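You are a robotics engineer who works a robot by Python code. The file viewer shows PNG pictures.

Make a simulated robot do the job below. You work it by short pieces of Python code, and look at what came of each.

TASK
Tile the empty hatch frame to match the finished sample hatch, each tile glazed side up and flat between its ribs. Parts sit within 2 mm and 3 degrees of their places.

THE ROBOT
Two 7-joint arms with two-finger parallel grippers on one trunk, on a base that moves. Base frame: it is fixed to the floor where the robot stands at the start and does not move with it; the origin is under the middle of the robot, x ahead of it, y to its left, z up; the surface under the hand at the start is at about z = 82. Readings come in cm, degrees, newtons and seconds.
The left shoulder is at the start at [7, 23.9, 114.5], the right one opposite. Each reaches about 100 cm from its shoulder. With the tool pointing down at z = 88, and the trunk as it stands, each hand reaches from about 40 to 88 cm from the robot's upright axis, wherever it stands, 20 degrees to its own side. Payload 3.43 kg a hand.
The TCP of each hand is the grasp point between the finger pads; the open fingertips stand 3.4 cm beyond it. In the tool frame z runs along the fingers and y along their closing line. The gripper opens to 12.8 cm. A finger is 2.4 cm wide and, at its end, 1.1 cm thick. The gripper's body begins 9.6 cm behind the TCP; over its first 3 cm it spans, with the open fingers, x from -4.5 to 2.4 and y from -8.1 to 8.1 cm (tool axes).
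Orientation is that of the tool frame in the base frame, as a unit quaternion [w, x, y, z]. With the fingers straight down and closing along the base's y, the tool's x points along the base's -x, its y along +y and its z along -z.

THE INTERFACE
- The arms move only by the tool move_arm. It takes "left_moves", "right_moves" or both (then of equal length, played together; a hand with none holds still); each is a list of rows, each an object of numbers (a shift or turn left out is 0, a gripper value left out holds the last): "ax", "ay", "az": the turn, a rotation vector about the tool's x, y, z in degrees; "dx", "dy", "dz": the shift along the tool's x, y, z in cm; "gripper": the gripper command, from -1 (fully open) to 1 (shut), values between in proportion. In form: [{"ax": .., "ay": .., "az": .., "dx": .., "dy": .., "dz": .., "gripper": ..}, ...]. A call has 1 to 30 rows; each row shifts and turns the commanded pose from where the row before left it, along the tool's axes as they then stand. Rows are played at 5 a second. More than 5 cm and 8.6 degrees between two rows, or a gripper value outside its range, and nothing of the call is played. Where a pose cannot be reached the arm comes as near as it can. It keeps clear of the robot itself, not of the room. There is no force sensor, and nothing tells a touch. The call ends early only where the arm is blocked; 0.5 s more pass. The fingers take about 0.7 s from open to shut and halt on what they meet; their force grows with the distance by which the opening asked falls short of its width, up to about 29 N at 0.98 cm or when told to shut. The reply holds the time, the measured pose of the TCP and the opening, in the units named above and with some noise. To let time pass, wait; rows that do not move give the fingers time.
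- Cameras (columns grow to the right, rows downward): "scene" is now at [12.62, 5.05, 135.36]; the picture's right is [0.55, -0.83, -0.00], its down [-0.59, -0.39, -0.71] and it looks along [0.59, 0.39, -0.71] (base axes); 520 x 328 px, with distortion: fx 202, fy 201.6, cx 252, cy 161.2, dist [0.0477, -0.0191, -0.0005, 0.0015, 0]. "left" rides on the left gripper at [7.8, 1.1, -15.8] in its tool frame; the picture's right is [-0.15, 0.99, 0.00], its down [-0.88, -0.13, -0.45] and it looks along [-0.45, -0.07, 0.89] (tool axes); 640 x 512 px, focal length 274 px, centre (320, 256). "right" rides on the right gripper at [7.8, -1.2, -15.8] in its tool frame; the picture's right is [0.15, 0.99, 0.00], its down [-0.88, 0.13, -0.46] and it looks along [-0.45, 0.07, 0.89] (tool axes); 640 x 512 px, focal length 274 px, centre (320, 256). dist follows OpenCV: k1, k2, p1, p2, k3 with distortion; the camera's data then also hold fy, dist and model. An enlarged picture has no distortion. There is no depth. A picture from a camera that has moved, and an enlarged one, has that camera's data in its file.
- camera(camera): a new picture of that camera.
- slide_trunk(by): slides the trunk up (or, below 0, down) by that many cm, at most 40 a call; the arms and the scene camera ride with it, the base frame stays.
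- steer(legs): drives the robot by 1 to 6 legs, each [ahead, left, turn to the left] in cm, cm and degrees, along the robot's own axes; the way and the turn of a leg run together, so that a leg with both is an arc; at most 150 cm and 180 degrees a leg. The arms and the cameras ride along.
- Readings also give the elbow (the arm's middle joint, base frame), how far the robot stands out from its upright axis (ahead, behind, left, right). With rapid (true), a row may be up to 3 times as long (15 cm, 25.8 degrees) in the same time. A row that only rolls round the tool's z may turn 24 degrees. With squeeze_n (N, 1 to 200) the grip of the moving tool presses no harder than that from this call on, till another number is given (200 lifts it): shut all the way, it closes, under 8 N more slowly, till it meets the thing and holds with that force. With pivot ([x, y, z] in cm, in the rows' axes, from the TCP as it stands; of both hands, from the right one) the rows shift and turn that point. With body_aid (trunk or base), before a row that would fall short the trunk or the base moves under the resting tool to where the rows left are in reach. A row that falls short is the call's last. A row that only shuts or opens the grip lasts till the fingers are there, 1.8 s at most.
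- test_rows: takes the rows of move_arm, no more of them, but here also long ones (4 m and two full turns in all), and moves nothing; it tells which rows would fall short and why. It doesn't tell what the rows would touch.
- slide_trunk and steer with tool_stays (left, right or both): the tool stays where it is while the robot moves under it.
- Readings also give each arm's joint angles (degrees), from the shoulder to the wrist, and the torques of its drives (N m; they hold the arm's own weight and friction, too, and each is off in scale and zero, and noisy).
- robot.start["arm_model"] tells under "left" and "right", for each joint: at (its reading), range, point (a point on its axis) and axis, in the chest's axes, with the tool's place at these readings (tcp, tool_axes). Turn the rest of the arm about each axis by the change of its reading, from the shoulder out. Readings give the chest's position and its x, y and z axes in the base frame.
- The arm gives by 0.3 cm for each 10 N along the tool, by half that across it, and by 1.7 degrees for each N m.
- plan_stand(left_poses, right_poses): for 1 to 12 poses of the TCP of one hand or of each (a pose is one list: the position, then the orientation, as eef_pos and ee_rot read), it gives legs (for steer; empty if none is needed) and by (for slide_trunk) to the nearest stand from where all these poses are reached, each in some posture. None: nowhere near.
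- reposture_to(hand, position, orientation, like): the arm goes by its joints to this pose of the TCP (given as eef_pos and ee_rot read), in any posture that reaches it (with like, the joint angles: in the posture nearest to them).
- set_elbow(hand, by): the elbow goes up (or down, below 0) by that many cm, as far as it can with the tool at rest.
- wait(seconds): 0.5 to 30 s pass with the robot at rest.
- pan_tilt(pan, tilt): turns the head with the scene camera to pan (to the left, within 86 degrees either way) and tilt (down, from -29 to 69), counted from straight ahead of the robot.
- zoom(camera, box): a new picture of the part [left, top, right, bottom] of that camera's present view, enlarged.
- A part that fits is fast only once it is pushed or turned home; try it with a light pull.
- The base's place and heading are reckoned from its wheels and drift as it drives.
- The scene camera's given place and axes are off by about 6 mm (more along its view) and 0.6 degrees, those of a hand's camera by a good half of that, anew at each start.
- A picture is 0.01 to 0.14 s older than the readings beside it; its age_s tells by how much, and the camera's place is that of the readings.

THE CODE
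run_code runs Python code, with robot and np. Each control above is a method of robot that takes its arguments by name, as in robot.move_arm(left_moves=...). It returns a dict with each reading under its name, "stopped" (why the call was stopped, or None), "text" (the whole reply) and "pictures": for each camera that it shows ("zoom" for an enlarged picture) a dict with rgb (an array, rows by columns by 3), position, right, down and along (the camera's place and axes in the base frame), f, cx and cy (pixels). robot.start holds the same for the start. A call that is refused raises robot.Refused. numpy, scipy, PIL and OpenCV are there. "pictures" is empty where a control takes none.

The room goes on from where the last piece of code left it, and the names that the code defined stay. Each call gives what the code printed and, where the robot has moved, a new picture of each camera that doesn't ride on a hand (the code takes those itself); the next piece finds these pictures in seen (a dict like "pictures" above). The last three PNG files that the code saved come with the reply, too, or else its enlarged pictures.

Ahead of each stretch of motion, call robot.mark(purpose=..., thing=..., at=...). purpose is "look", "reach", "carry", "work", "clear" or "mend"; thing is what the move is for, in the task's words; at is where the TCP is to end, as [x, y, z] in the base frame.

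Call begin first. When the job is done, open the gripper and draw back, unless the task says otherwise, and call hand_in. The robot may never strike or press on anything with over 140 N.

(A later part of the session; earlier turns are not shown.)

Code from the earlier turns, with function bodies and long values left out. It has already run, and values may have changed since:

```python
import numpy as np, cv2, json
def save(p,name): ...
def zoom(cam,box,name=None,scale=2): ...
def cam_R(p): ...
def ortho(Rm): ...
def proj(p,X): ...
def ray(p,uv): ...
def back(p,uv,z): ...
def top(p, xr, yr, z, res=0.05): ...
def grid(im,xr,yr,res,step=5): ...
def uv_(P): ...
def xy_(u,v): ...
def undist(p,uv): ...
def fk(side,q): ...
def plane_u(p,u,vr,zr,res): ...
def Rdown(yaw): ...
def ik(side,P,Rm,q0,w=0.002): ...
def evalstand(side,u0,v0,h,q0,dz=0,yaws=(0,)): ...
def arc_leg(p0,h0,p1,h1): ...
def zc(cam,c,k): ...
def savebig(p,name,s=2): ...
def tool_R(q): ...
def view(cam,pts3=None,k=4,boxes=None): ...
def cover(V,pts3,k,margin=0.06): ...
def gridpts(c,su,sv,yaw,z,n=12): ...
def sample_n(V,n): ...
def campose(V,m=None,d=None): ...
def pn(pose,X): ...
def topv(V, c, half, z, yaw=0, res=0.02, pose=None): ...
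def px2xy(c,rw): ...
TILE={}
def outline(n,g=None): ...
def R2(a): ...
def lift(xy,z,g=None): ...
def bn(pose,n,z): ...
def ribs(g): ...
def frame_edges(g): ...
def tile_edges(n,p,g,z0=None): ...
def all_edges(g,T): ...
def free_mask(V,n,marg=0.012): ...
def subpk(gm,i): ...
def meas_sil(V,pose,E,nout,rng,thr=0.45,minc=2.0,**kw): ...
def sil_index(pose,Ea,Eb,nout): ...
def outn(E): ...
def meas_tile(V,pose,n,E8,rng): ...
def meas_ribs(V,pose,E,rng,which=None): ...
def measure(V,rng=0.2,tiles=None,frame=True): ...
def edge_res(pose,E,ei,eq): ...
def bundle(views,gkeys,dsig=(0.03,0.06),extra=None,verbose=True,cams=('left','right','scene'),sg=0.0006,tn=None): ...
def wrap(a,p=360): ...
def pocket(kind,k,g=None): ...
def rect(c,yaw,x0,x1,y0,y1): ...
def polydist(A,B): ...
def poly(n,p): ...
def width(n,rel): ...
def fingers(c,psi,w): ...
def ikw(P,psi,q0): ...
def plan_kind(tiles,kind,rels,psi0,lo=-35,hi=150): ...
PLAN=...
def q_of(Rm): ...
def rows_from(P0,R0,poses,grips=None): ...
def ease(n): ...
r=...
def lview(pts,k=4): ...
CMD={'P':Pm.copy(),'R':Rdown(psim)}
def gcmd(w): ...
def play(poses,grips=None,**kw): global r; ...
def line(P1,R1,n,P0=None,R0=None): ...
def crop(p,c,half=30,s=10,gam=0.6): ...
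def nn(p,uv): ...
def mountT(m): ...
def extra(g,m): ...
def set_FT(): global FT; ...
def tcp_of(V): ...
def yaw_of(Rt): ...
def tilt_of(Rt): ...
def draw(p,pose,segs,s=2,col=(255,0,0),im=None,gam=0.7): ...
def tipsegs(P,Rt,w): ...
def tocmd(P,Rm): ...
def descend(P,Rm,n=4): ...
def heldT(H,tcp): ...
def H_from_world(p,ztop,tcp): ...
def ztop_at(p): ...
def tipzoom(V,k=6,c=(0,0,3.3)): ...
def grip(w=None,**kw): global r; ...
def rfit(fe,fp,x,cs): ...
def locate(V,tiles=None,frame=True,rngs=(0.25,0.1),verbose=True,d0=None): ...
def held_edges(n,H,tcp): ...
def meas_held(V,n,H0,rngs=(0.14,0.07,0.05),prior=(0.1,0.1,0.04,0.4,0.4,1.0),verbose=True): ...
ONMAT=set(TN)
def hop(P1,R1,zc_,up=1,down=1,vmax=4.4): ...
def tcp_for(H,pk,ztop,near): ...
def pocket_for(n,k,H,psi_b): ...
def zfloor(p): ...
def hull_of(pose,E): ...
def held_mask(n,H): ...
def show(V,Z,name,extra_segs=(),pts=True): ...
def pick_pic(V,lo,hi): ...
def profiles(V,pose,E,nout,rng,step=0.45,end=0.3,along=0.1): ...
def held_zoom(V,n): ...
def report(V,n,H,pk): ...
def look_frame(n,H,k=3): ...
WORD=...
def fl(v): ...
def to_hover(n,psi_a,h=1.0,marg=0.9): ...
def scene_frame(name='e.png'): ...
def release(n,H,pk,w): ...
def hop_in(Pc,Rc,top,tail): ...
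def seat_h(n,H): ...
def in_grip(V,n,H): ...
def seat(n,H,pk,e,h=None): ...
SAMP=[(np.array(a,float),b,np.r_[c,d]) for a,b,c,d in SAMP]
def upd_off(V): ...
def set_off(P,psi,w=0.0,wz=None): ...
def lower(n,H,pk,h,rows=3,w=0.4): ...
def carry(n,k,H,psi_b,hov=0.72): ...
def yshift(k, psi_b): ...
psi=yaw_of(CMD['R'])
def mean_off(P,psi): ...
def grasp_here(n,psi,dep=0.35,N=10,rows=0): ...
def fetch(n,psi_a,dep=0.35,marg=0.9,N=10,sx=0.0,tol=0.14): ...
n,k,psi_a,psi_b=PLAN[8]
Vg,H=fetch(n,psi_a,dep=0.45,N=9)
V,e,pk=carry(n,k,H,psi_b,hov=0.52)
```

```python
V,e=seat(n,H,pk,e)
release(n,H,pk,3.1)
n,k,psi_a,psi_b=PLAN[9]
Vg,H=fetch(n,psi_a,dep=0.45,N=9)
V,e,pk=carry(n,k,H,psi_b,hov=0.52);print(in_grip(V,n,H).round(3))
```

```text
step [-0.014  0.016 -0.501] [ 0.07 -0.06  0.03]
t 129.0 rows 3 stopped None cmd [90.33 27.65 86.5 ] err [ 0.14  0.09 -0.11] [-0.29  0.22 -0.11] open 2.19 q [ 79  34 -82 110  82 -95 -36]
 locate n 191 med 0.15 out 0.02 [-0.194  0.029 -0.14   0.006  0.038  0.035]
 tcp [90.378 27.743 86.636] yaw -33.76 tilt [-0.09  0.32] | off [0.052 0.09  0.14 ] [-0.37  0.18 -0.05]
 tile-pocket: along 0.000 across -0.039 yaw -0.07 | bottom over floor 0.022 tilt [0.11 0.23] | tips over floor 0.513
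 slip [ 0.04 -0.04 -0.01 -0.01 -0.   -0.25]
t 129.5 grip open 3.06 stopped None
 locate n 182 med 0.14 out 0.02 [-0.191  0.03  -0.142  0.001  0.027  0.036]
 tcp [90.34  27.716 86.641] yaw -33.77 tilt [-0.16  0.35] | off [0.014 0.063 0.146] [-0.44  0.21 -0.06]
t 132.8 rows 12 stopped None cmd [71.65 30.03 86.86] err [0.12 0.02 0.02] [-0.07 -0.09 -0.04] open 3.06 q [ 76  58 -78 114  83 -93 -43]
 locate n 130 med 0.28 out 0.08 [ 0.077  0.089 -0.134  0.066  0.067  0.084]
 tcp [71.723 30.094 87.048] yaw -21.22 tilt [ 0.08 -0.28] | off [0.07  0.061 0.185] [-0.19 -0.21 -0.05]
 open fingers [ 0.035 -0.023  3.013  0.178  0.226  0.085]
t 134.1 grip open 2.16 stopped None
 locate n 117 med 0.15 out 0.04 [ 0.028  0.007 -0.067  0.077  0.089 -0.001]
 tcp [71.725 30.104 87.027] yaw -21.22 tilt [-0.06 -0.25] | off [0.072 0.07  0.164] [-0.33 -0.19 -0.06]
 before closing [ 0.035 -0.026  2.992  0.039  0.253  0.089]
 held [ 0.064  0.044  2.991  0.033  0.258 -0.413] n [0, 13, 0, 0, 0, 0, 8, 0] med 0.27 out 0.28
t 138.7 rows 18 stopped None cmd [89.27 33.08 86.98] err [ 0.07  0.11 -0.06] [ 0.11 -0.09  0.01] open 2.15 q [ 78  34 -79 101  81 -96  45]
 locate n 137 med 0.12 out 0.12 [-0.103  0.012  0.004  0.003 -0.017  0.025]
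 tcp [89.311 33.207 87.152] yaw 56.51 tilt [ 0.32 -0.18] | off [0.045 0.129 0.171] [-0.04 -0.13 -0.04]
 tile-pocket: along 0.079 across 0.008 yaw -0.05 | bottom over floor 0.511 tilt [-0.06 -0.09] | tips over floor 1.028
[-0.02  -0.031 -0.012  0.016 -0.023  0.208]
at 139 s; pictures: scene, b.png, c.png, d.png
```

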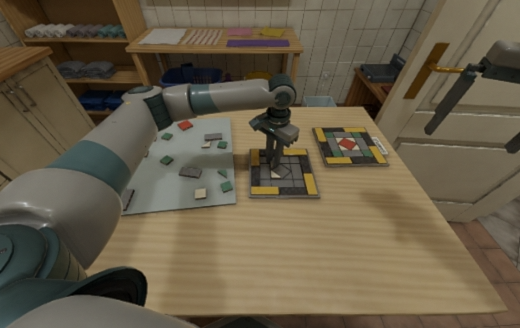

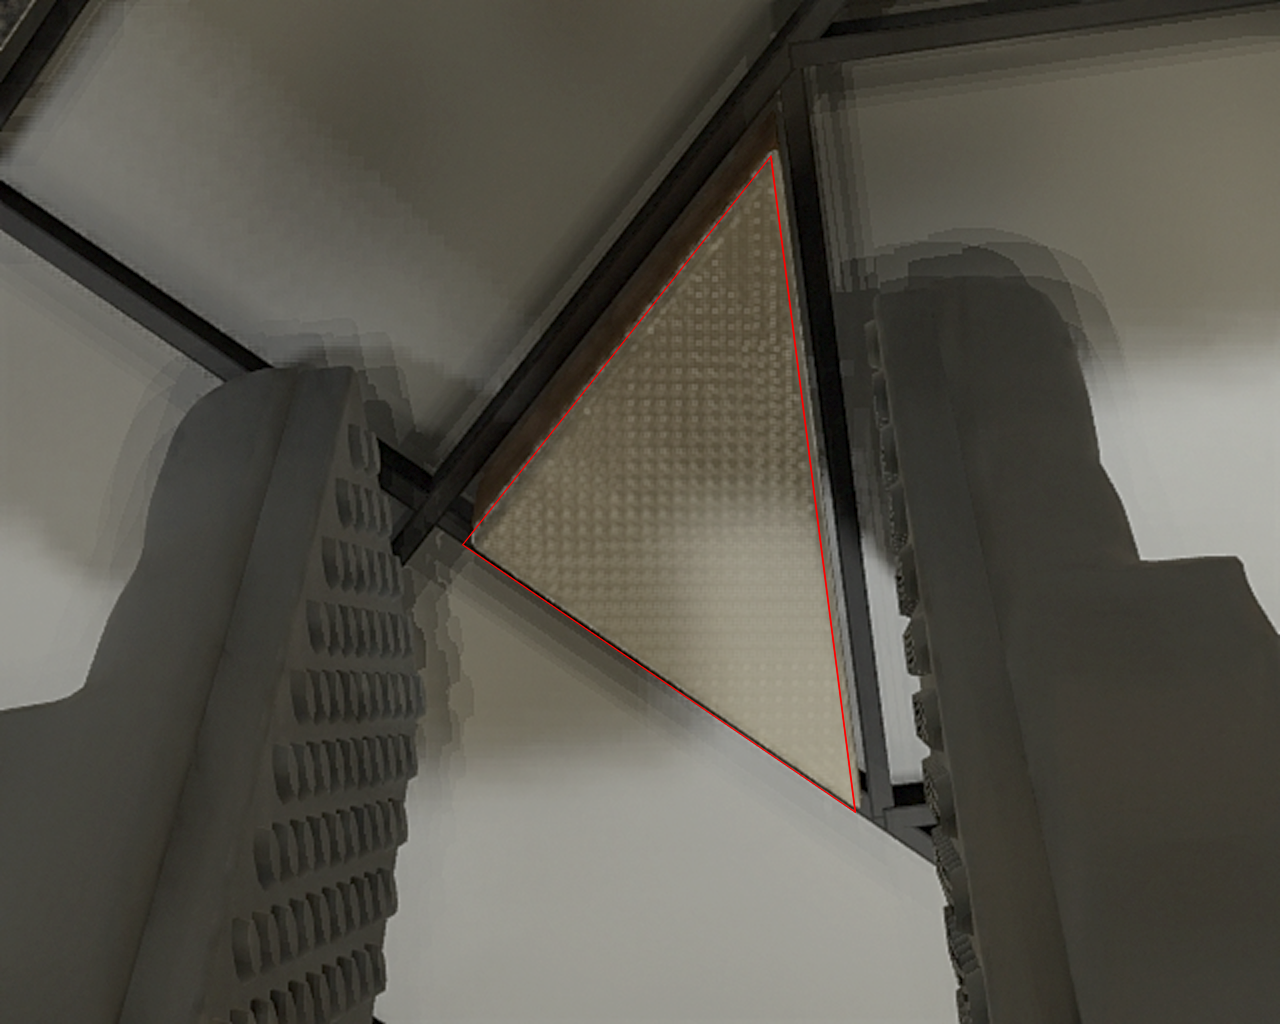

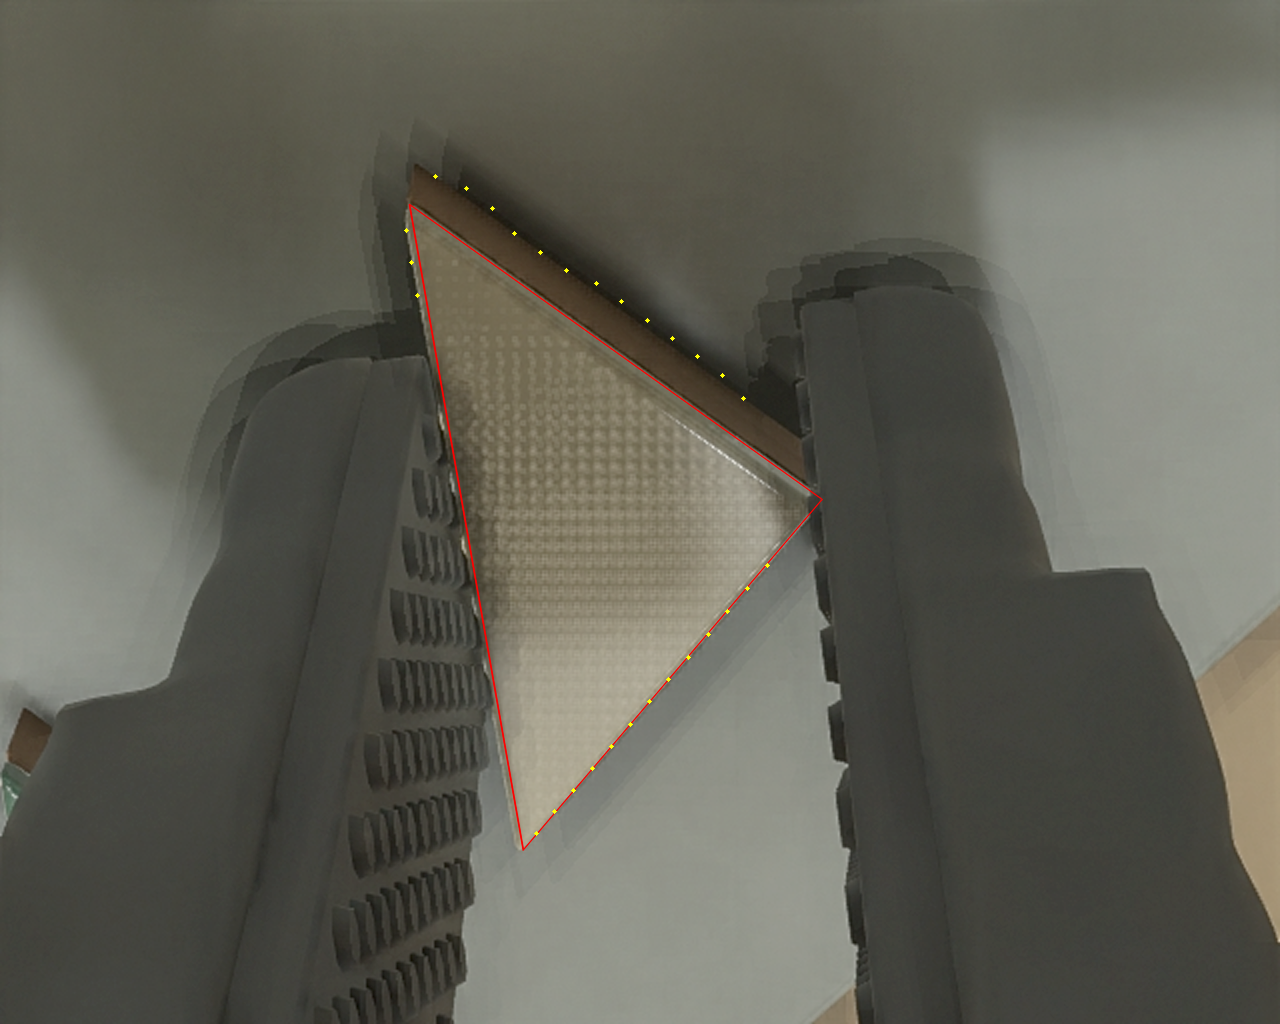

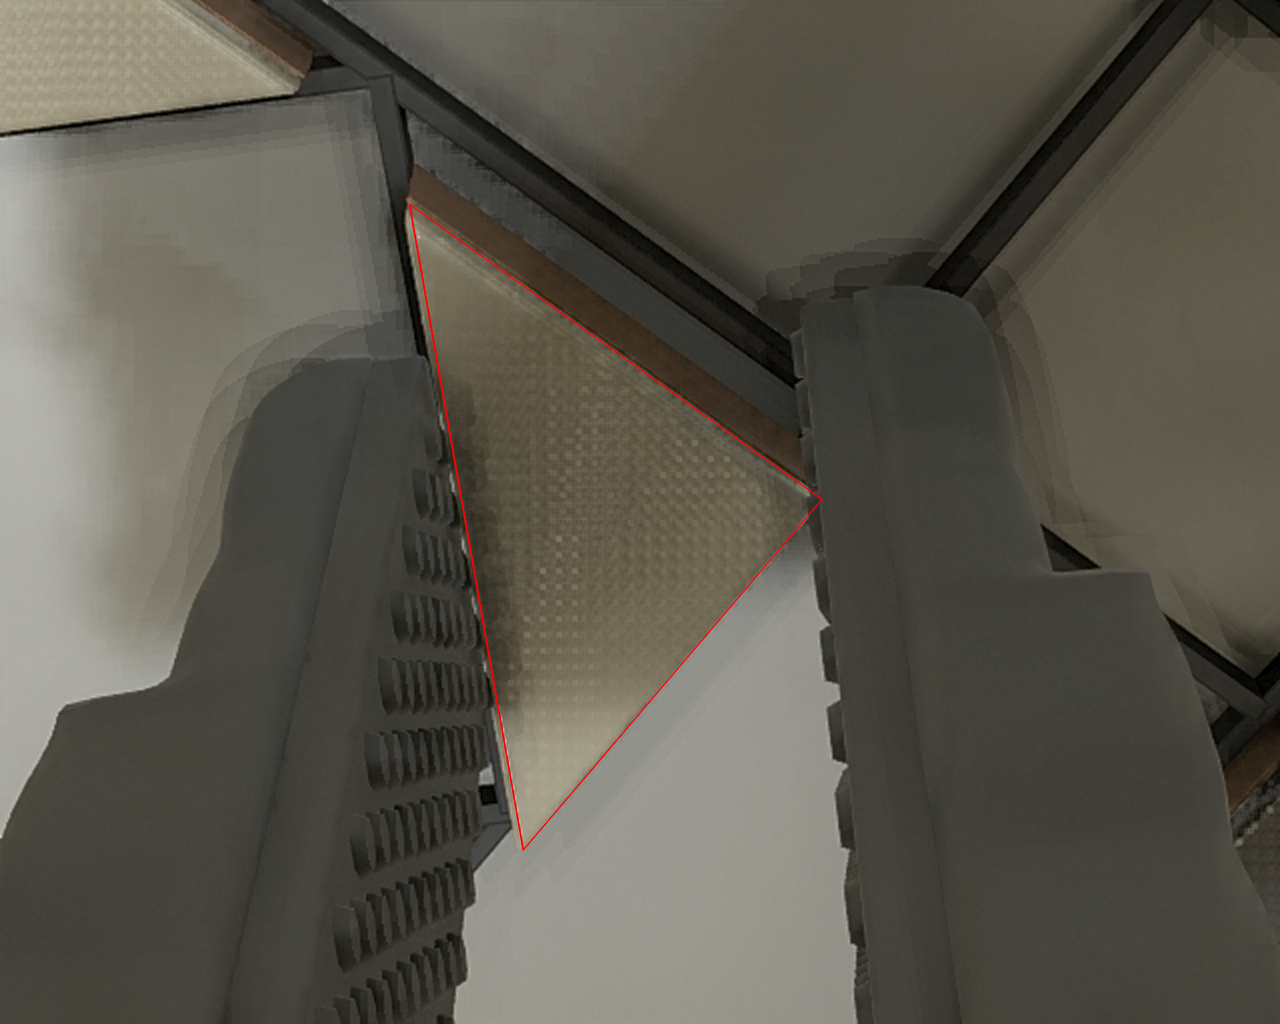

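```python
H=H+np.array([-0.025,-0.04,0,0,0,0.3]);e=report(V,n,H,pk)
def grasp_here(n,psi,dep=0.35,N=10,rows=0):
    p=TILE[n]
    grip(None,squeeze_n=N);ONMAT.discard(n)
    V=lview(gridpts(p,9,12,psi,84),3);locate(V,ONMAT,frame=False);upd_off(V);V['Z']=held_zoom(V,n)
    H0=H_from_world(p,ztop_at(p),V['tcp']);print(' before closing',H0.round(3))
    H0[1]=0.005
    if n[0] in 'YDT': H0[5]=round(H0[5]/90)*90
    H=meas_held(V,n,H0,prior=(0.1,0.008,0.03,0.12,0.12,0.2 if n[0]=='T' else 0.6));show(V,V['Z'],'c.png')
    return V,H
V,e=seat(n,H,pk,e)
release(n,H,pk,3.1)
n,k,psi_a,psi_b=PLAN[10]
Vg,H=fetch(n,psi_a,dep=0.45,N=9)
V,e,pk=carry(n,k,H,psi_b,hov=0.52);print(in_grip(V,n,H).round(3))
```

```text
tile-pocket: along 0.104 across -0.032 yaw 0.25 | bottom over floor 0.512 tilt [-0.06 -0.09] | tips over floor 1.028
 step [-0.065 -0.034 -0.094] [-0.04  0.03 -0.28]
t 139.4 rows 3 stopped None cmd [89.2  33.04 86.89] err [ 0.09  0.21 -0.07] [ 0.14 -0.12  0.3 ] open 2.15 q [ 78  34 -79 101  81 -96  45]
 locate n 137 med 0.11 out 0.10 [-0.071  0.137 -0.128  0.003 -0.035 -0.002]
 tcp [89.234 33.168 87.067] yaw 56.54 tilt [ 0.39 -0.21] | off [0.033 0.124 0.179] [ 0.07 -0.19  0.27]
 tile-pocket: along 0.034 across 0.011 yaw 0.28 | bottom over floor 0.426 tilt [-0.09 -0.16] | tips over floor 0.943
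 step [ 0.003 -0.003 -0.375] [-0.06  0.03 -0.12]
t 140.2 rows 3 stopped None cmd [89.2  33.04 86.51] err [0.01 0.08 0.13] [ 0.15 -0.05 -0.2 ] open 2.15 q [ 78  34 -79 101  80 -96  44]
 locate n 123 med 0.13 out 0.07 [ 0.052  0.135 -0.105 -0.004 -0.004  0.103]
 tcp [89.241 33.136 86.76 ] yaw 56.06 tilt [ 0.33 -0.21] | off [0.037 0.095 0.248] [ 0.07 -0.22 -0.09]
 tile-pocket: along 0.008 across -0.015 yaw -0.20 | bottom over floor 0.119 tilt [-0.1 -0.1] | tips over floor 0.636
 slip [ 0.01  0.04 -0.   -0.05  0.02  0.26]
t 140.8 grip open 3.06 stopped None
 locate n 133 med 0.15 out 0.08 [ 0.113 -0.006 -0.023 -0.028 -0.072  0.085]
 tcp [89.228 33.118 86.644] yaw 56.03 tilt [ 0.26 -0.1 ] | off [0.024 0.078 0.132] [-0.01 -0.11 -0.12]
t 144.7 rows 14 stopped None cmd [63.44 37.45 86.83] err [-0.    0.14 -0.06] [-0.1  -0.01  0.28] open 3.06 q [ 76  61 -76  98  84 -93  18]
 locate n 147 med 0.31 out 0.08 [ 0.032  0.01  -0.013  0.033 -0.002  0.061]
 tcp [63.579 37.614 87.007] yaw 58.27 tilt [-0.05 -0.06] | off [0.134 0.163 0.173] [-0.2  -0.23  0.13]
 open fingers [  0.112   0.008   2.97   -0.082  -0.01  179.886]
t 145.8 grip open 2.19 stopped None
 locate n 126 med 0.21 out 0.06 [-0.14   0.019 -0.053  0.014 -0.047 -0.018]
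 tcp [63.562 37.622 87.062] yaw 58.25 tilt [ 0.23 -0.02] | off [0.118 0.17  0.228] [ 0.08 -0.19  0.11]
 before closing [  0.121  -0.02    3.025   0.106   0.206 179.906]
 held [  0.11    0.001   3.012   0.107   0.204 179.949] n [0, 0, 9, 0, 4, 7, 0, 0] med 0.27 out 0.33
t 150.2 rows 16 stopped None cmd [95.69 28.78 86.98] err [0.05 0.21 0.02] [-0.23 -0.08  0.3 ] open 2.19 q [ 78  27 -80 102  81 -97  54]
 locate n 130 med 0.27 out 0.00 [-0.006  0.045 -0.172  0.01  -0.012  0.048]
 tcp [95.7   29.014 87.222] yaw 56.51 tilt [-0.08 -0.06] | off [0.009 0.237 0.237] [-0.3  -0.14  0.35]
 tile-pocket: along -0.085 across -0.074 yaw 0.32 | bottom over floor 0.560 tilt [-0.03  0.31] | tips over floor 1.098
[ 0.009 -0.002 -0.004 -0.023 -0.003 -0.162]
at 150 s; pictures: scene, b.png, c.png, d.png
```

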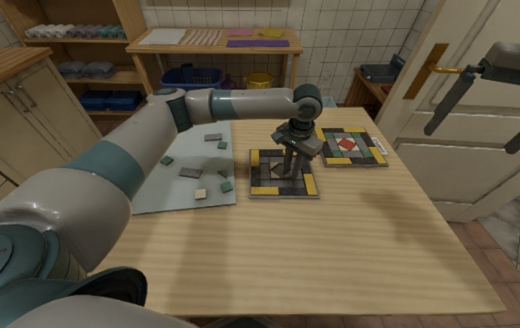

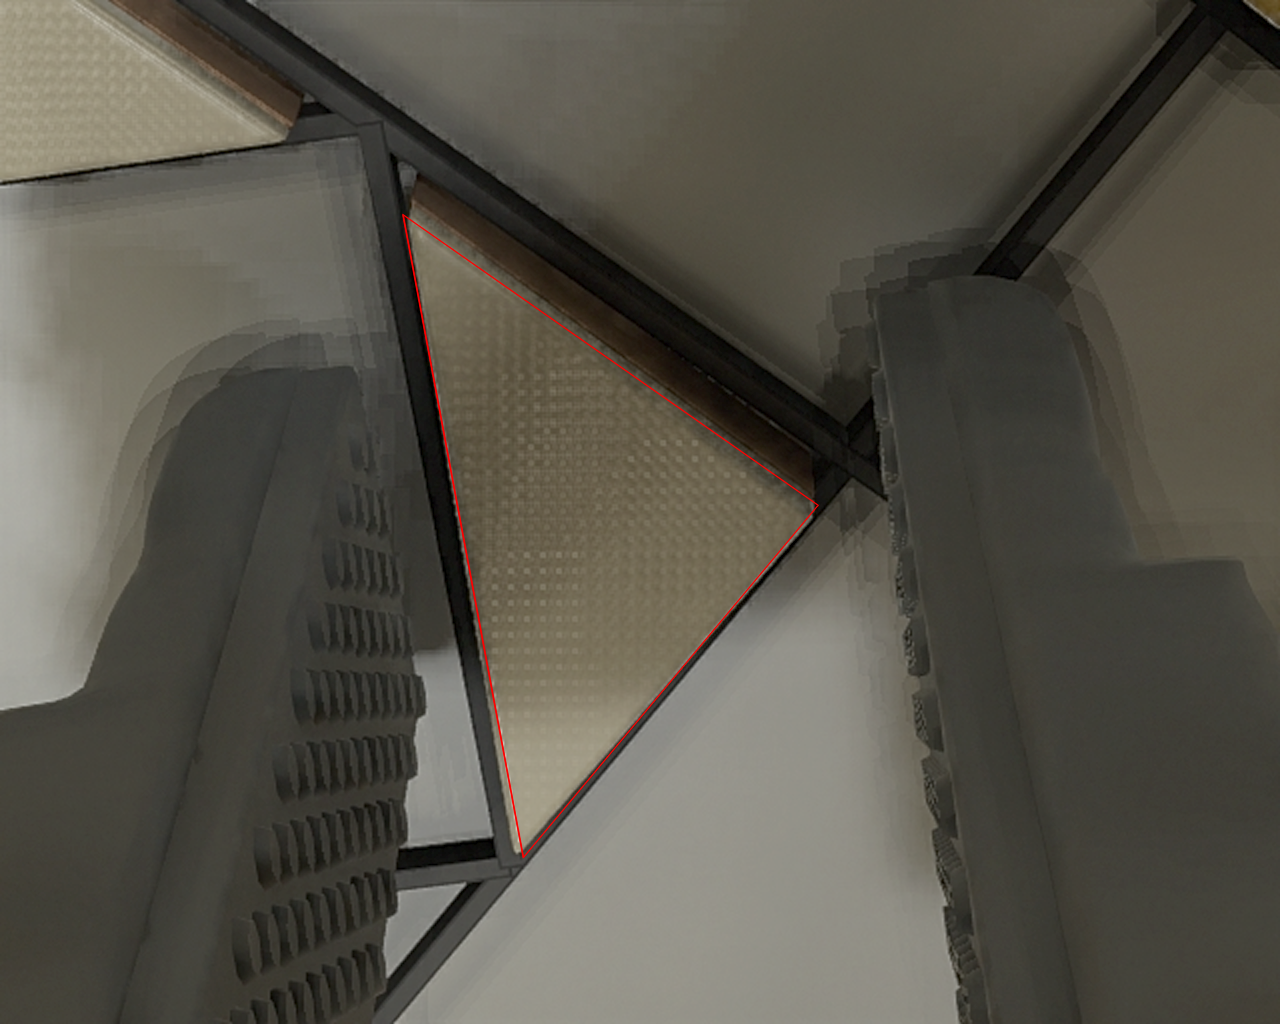

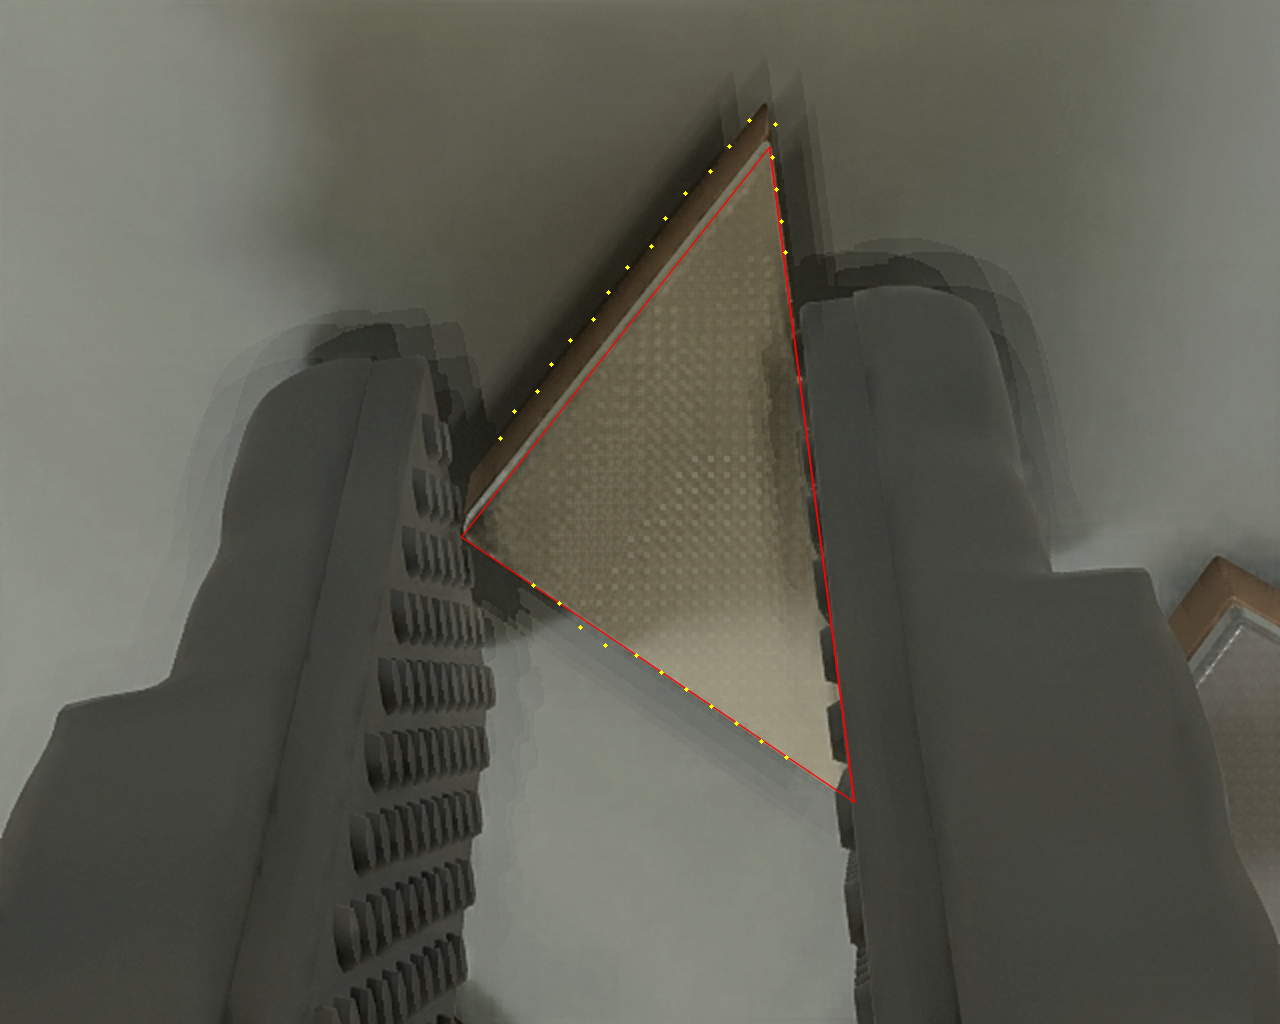

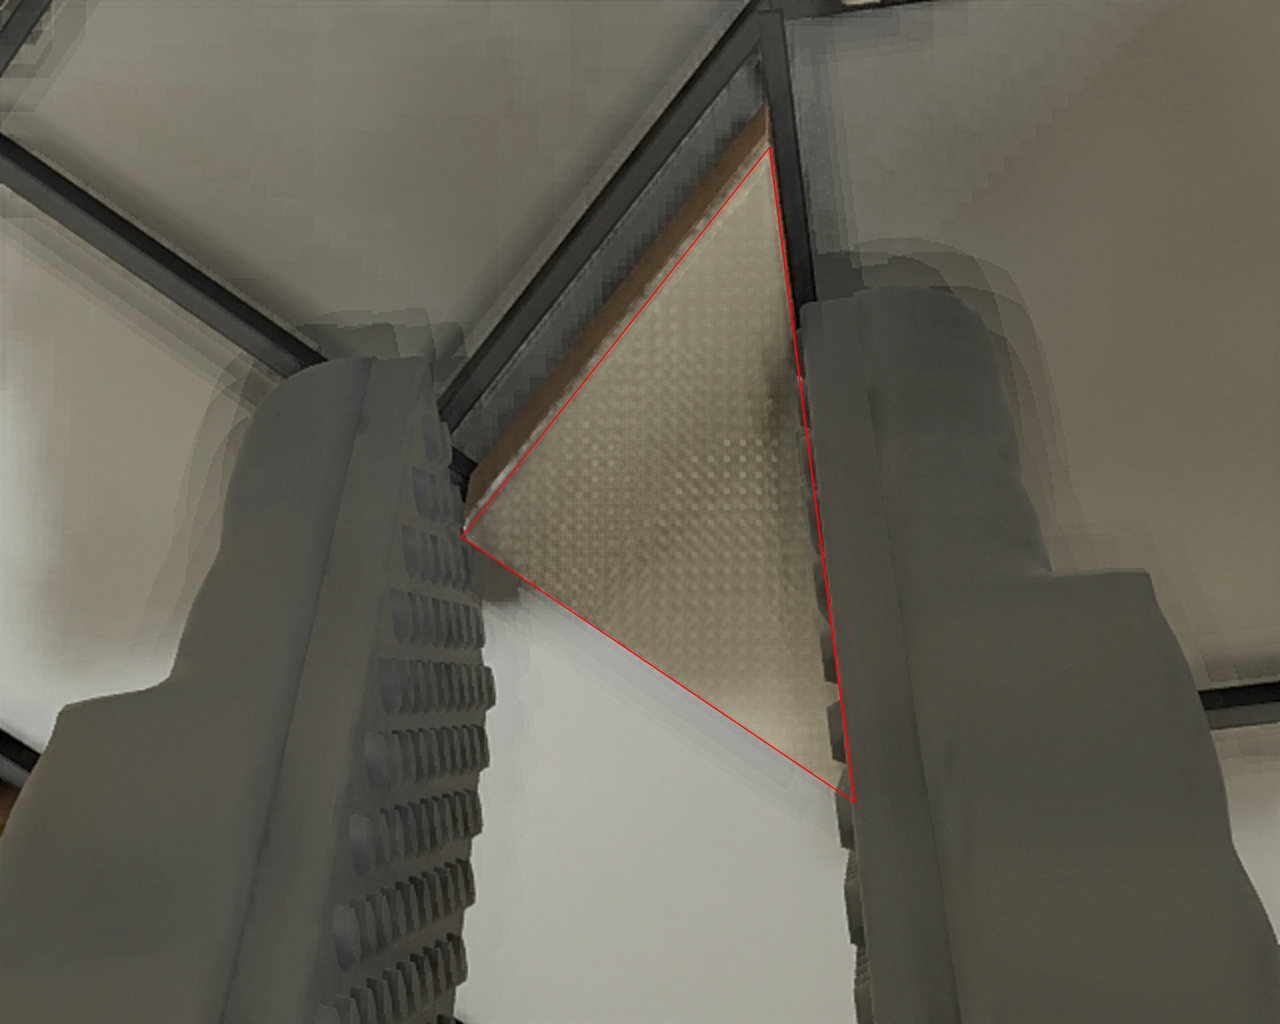

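```python
V,e=lower(n,H,pk,0.42,3,0.55)
V,e=seat(n,H,pk,e)
release(n,H,pk,3.1)
n,k,psi_a,psi_b=PLAN[11]
Vg,H=fetch(n,psi_a,dep=0.45,N=9)
V,e,pk=carry(n,k,H,psi_b,hov=0.52);print(in_grip(V,n,H).round(3))
```

```text
step [ 0.012 -0.088 -0.128] [ 0.14  0.01 -0.15]
t 150.8 rows 3 stopped None cmd [95.7  28.69 86.86] err [0.05 0.2  0.11] [-0.42  0.01  0.04] open 2.19 q [ 78  27 -80 103  81 -97  54]
 locate n 152 med 0.28 out 0.00 [-0.008 -0.01  -0.124  0.001 -0.031  0.066]
 tcp [95.694 28.891 87.125] yaw 55.99 tilt [-0.13 -0.01] | off [-0.008  0.201  0.269] [-0.5  -0.11 -0.03]
 tile-pocket: along 0.026 across -0.012 yaw -0.21 | bottom over floor 0.464 tilt [0.01 0.36] | tips over floor 1.002
 step [ 0.01   0.022 -0.394] [ 0.1  -0.01  0.12]
t 151.8 rows 3 stopped None cmd [95.71 28.71 86.46] err [0.09 0.2  0.06] [-0.11  0.23 -0.18] open 2.19 q [ 78  27 -80 103  80 -97  54]
 locate n 116 med 0.16 out 0.01 [-0.038  0.061 -0.037  0.014 -0.035  0.005]
 tcp [95.719 28.909 86.709] yaw 55.96 tilt [0.36 0.1 ] | off [0.006 0.197 0.247] [-0.1   0.01 -0.17]
 tile-pocket: along -0.027 across -0.027 yaw -0.23 | bottom over floor 0.047 tilt [ 0.12 -0.13] | tips over floor 0.586
 slip [ 0.   -0.   -0.   -0.01 -0.   -0.1 ]
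t 152.4 grip open 3.04 stopped None
 locate n 109 med 0.16 out 0.04 [-0.038  0.058 -0.038  0.011 -0.033  0.004]
 tcp [95.704 28.855 86.7  ] yaw 55.97 tilt [0.32 0.14] | off [-0.008  0.143  0.238] [-0.15  0.05 -0.16]
t 157.5 rows 20 stopped None cmd [42.72 28.08 86.8 ] err [0.11 0.07 0.11] [-0.03 -0.13 -0.04] open 3.04 q [ 68  87 -73 104  88 -85   0]
 locate n 117 med 0.16 out 0.14 [-0.014  0.156 -0.014 -0.005 -0.008 -0.011]
 tcp [42.837 28.172 87.019] yaw 60.80 tilt [ 0.12 -0.01] | off [0.116 0.089 0.22 ] [-0.01 -0.2  -0.07]
 open fingers [  -0.       0.031    2.986    0.048    0.11  -179.931]
t 158.5 grip open 2.19 stopped None
 locate n 107 med 0.18 out 0.20 [-0.022  0.024  0.037  0.025  0.039  0.091]
 tcp [42.844 28.259 87.024] yaw 60.80 tilt [-0.11  0.03] | off [0.123 0.176 0.225] [-0.24 -0.16 -0.06]
 before closing [   0.067   -0.001    2.991   -0.027   -0.113 -179.933]
 held [   0.049   -0.004    2.97    -0.011   -0.114 -180.005] n [0, 0, 11, 0, 4, 9, 0, 0] med 0.33 out 0.17
t 163.5 rows 20 stopped None cmd [94.54 34.08 86.89] err [-0.02  0.33 -0.03] [-0.05 -0.07 -0.01] open 2.19 q [ 79  27 -78  94  80 -97 134]
 locate n 125 med 0.17 out 0.06 [-0.038  0.06  -0.065  0.018 -0.082 -0.046]
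 tcp [94.473 34.319 87.105] yaw 146.23 tilt [ 0.04 -0.14] | off [-0.068  0.238  0.215] [ 0.02 -0.1   0.05]
 tile-pocket: along -0.122 across 0.053 yaw 0.08 | bottom over floor 0.484 tilt [-0.04 -0.09] | tips over floor 0.980
[-0.004 -0.008 -0.01  -0.003 -0.002 -0.008]
at 163 s; pictures: scene, b.png, c.png, d.png
```

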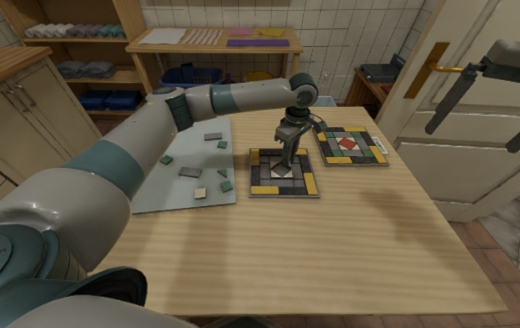

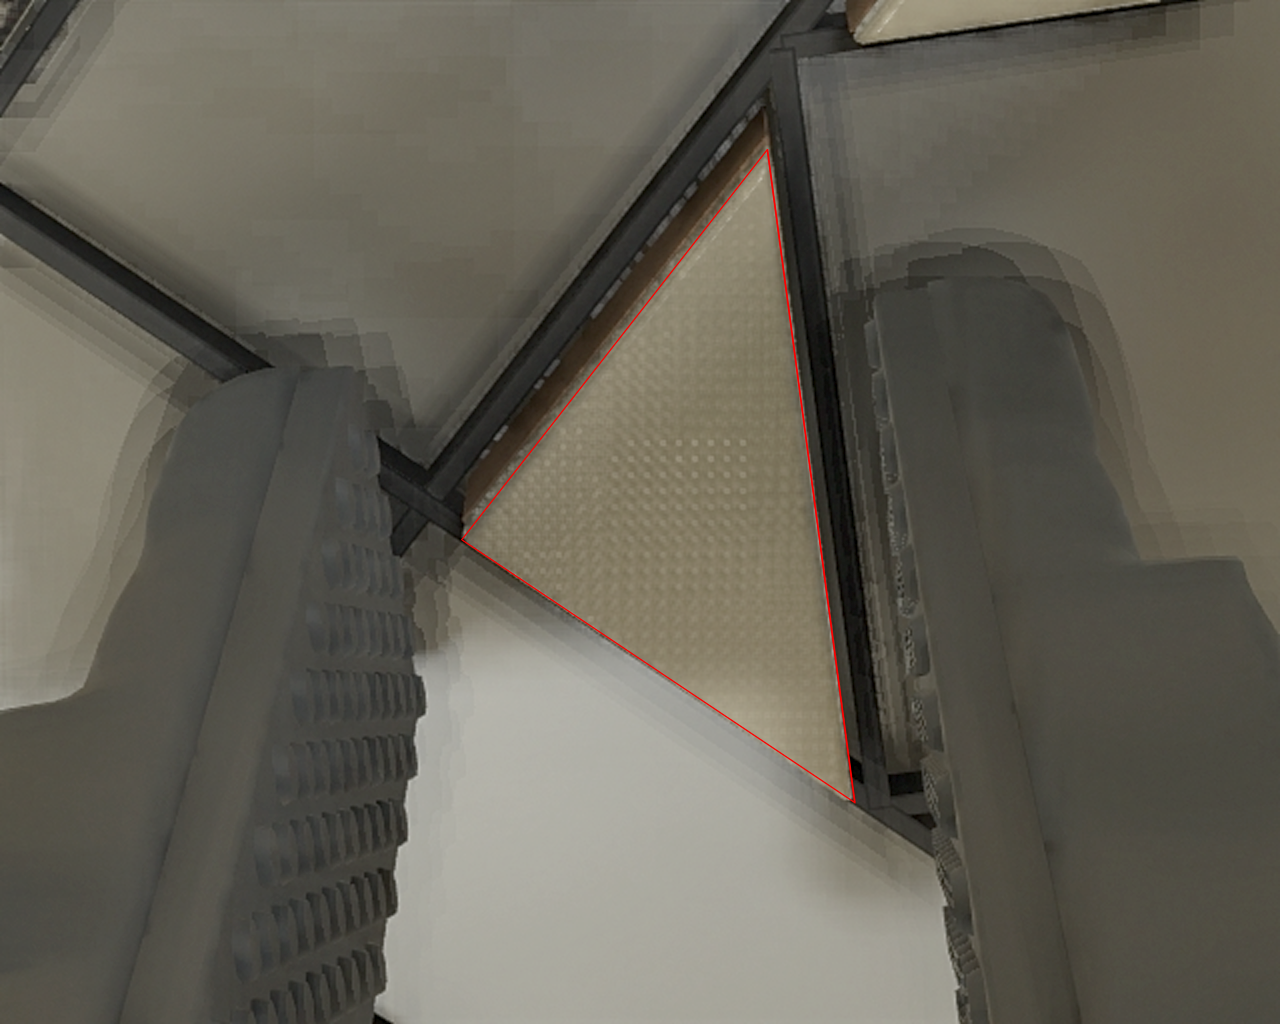

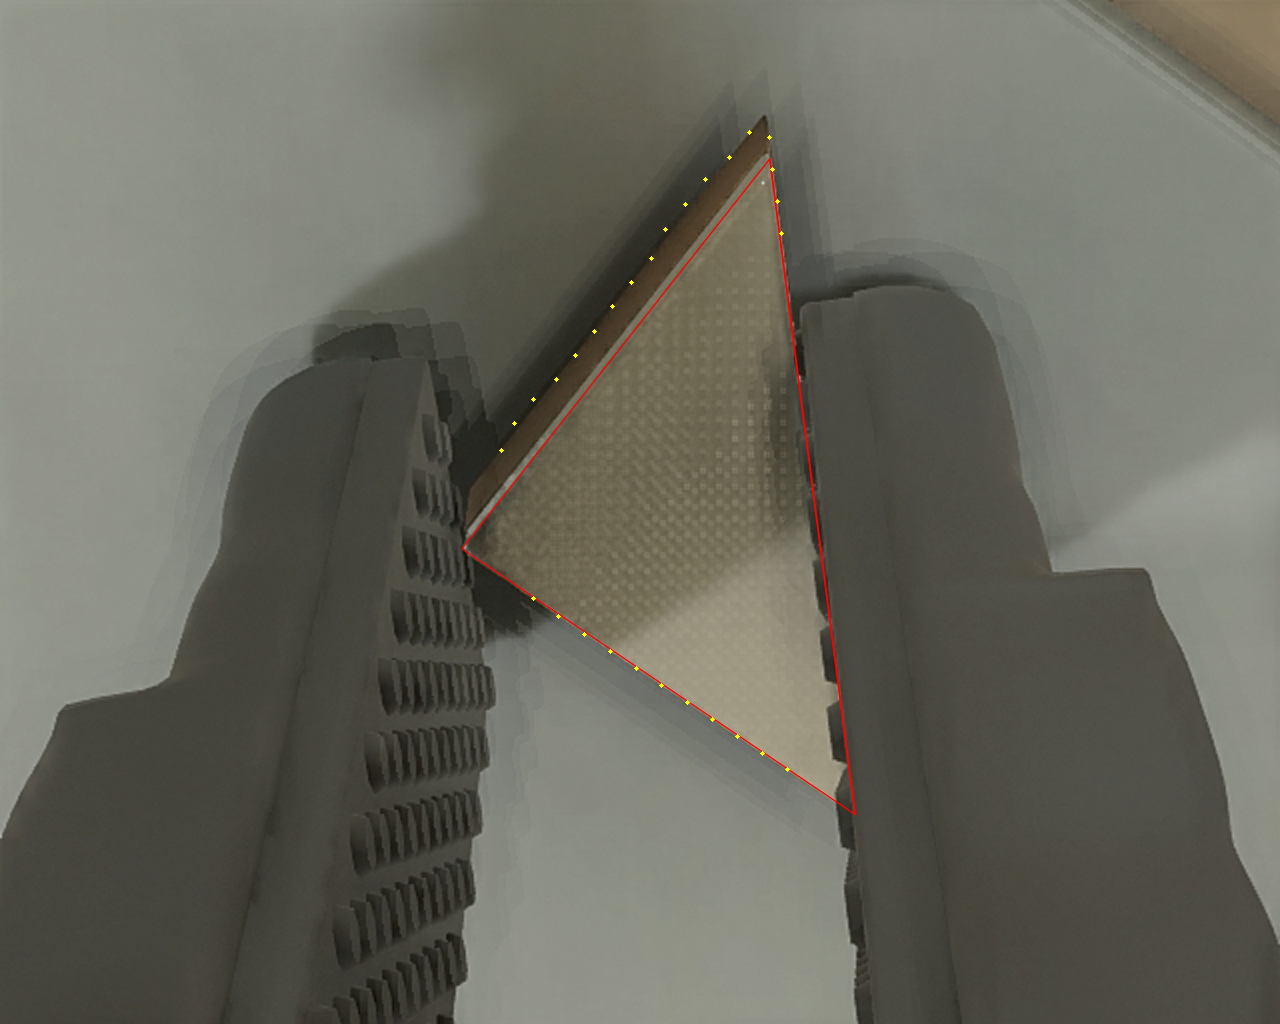

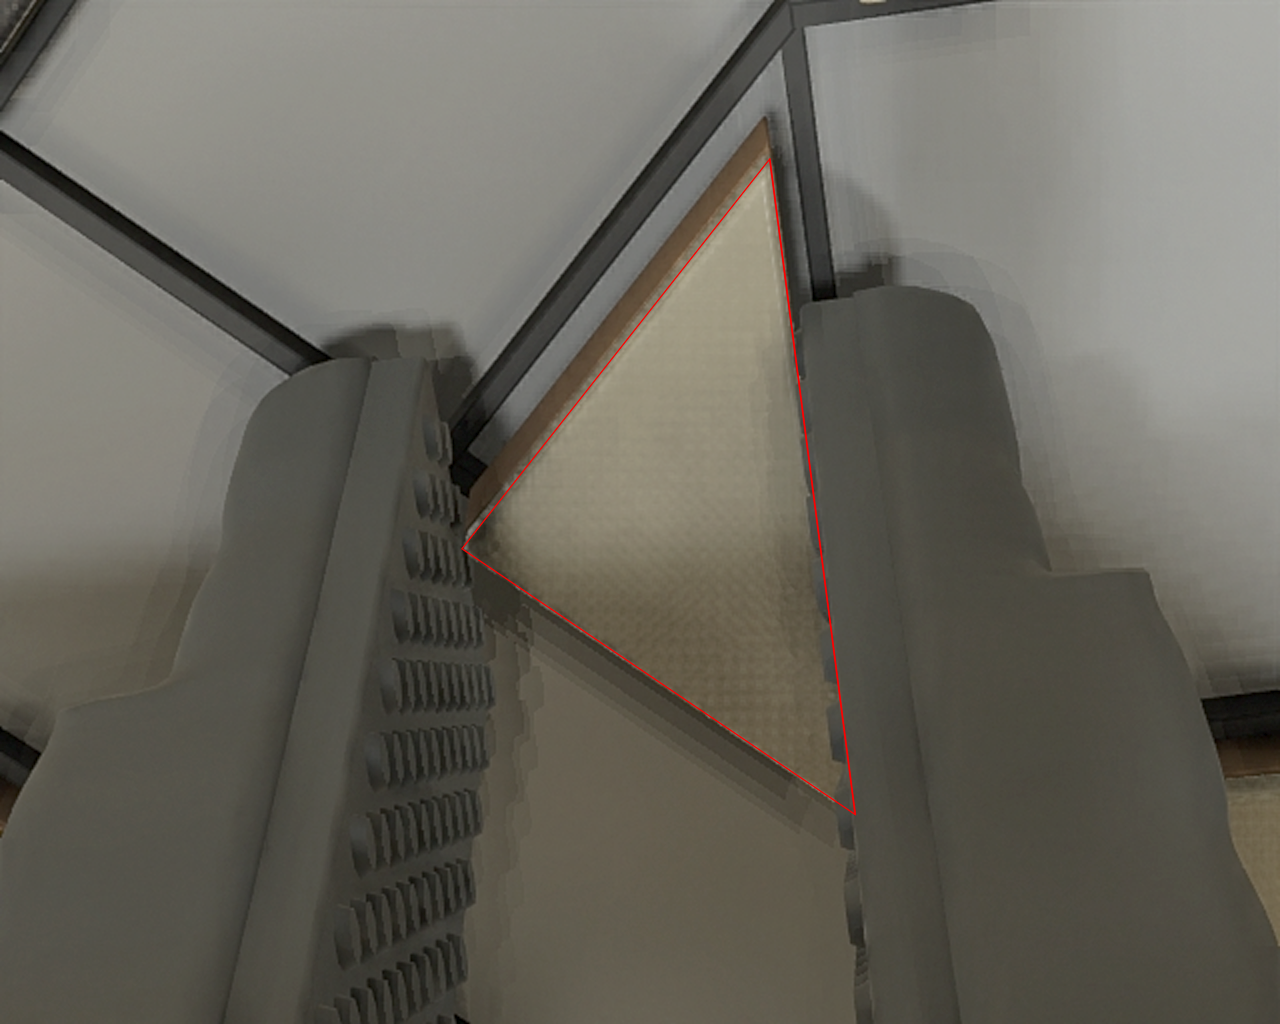

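```python
V,e=lower(n,H,pk,0.42,3,0.55)
V,e=seat(n,H,pk,e)
release(n,H,pk,3.1)
def held_zoom(V,n):
    return tipzoom(V,{'Y':3.6,'D':3.6,'G':3.8,'R':5}.get(n[0],6),(0.35,0,3.3) if n[0] in 'YD' else (0.1,0,3.3))
def fetch(n,psi_a,dep=0.35,marg=0.9,N=10,sx=0.0,tol=0.14):
    p=TILE[n];rel=round((psi_a-p[2])/90)*90;psi=p[2]+rel;w=width(n,rel)+marg
    tgt=np.r_[p[:2],ztop_at(p)+3.4-dep]-Rdown(psi)[:,0]*sx
    robot.mark(purpose='reach',thing=WORD[n[0]],at=fl(tgt));set_off(tgt,psi)
    ps=hop_in(*tocmd(tgt,Rdown(psi)),91.0,(2.2,1.3,0.5,0.1,0))
    play(ps,[None,None]+[gcmd(w)]*(len(ps)-2) if abs(w-r['left_opening'])>0.3 else None)
    for i in range(2):
        V=lview(gridpts(p,10,14,psi,84),3);locate(V,ONMAT,frame=False);upd_off(V)
        H0=H_from_world(p,ztop_at(p),V['tcp']);print(' open fingers',H0.round(3))
        if abs(H0[1])>0.25: raise RuntimeError('check grasp')
        if abs(3.4-H0[2]-dep)<=tol: break
        if i==1: raise RuntimeError('check depth')
        set_off(tgt,psi,0.4,0.7);play(descend(tgt,Rdown(psi),2))
    return grasp_here(n,psi,dep,N)
n,k,psi_a,psi_b=PLAN[12]
Vg,H=fetch(n,psi_a,dep=0.245,N=10,tol=0.06)
```

```text
step [ 0.052 -0.073 -0.073] [-0.05  0.02 -0.04]
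t 164.1 rows 3 stopped None cmd [94.59 34.01 86.82] err [0.03 0.18 0.07] [ 0.08 -0.24  0.04] open 2.19 q [ 78  27 -78  94  80 -97 135]
 locate n 104 med 0.22 out 0.08 [ 0.095  0.055 -0.012  0.019  0.026  0.04 ]
 tcp [94.562 34.215 87.008] yaw 146.21 tilt [ 0.07 -0.14] | off [-0.031  0.207  0.191] [ 0.11 -0.13  0.08]
 tile-pocket: along 0.008 across 0.019 yaw 0.07 | bottom over floor 0.387 tilt [-0.04 -0.13] | tips over floor 0.883
 step [-0.02   0.018 -0.351] [-0.04  0.01 -0.02]
t 165.0 rows 3 stopped None cmd [94.57 34.03 86.47] err [0.06 0.1  0.11] [ 0.12 -0.25  0.06] open 2.19 q [ 78  27 -78  94  80 -97 135]
 locate n 102 med 0.21 out 0.03 [-0.01   0.088 -0.05   0.019 -0.017 -0.03 ]
 tcp [94.56  34.166 86.711] yaw 146.19 tilt [ 0.08 -0.12] | off [-0.013  0.139  0.245] [ 0.16 -0.12  0.07]
 tile-pocket: along 0.032 across -0.024 yaw 0.04 | bottom over floor 0.090 tilt [-0.02 -0.14] | tips over floor 0.586
 slip [ 0.03 -0.04 -0.01  0.    0.02 -0.19]
t 165.8 grip open 3.06 stopped None
 locate n 113 med 0.27 out 0.14 [ 0.069  0.094 -0.1    0.011  0.049 -0.018]
 tcp [94.613 34.228 86.698] yaw 146.17 tilt [ 0.01 -0.05] | off [0.039 0.201 0.232] [ 0.09 -0.05  0.05]
t 170.5 rows 19 stopped None cmd [49.55 48.06 86.98] err [ 0.05 -0.02 -0.05] [-0.13  0.04 -0.12] open 5.77 q [ 78  57 -74  64  82 -92  72]
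 locate n 133 med 0.21 out 0.03 [ 0.033  0.002 -0.108  0.019  0.023 -0.068]
 tcp [49.534 48.12  87.083] yaw 142.95 tilt [-0.08  0.04] | off [-0.014  0.064  0.099] [-0.14 -0.06 -0.08]
 open fingers [ 0.036 -0.104  3.045  0.092 -0.016 90.111]
t 171.3 rows 2 stopped None cmd [49.61 48.09 87.08] err [-0.02  0.09  0.04] [-0.17  0.06 -0.18] open 5.77 q [ 78  57 -74  63  82 -92  72]
 locate n 133 med 0.17 out 0.03 [-0.064 -0.006 -0.094 -0.021 -0.067  0.008]
 tcp [49.677 48.178 87.223] yaw 142.97 tilt [-0.19 -0.01] | off [0.071 0.085 0.147] [-0.29 -0.09 -0.12]
 open fingers [-0.048  0.025  3.184  0.146 -0.118 90.093]
t 172.2 grip open 4.88 stopped None
 locate n 81 med 0.26 out 0.01 [-0.007 -0.036 -0.039  0.024 -0.011 -0.057]
 tcp [49.619 48.129 87.219] yaw 143.17 tilt [-0.25 -0.05] | off [0.013 0.035 0.144] [-0.35 -0.13  0.07]
 before closing [-0.036 -0.05   3.181  0.175 -0.189 89.896]
 held [-0.03   0.007  3.187  0.171 -0.166 89.95 ] n [23, 4, 0, 6, 0, 0, 23, 0] med 0.06 out 0.00
at 172 s; pictures: scene, d.png, b.png, c.png
```

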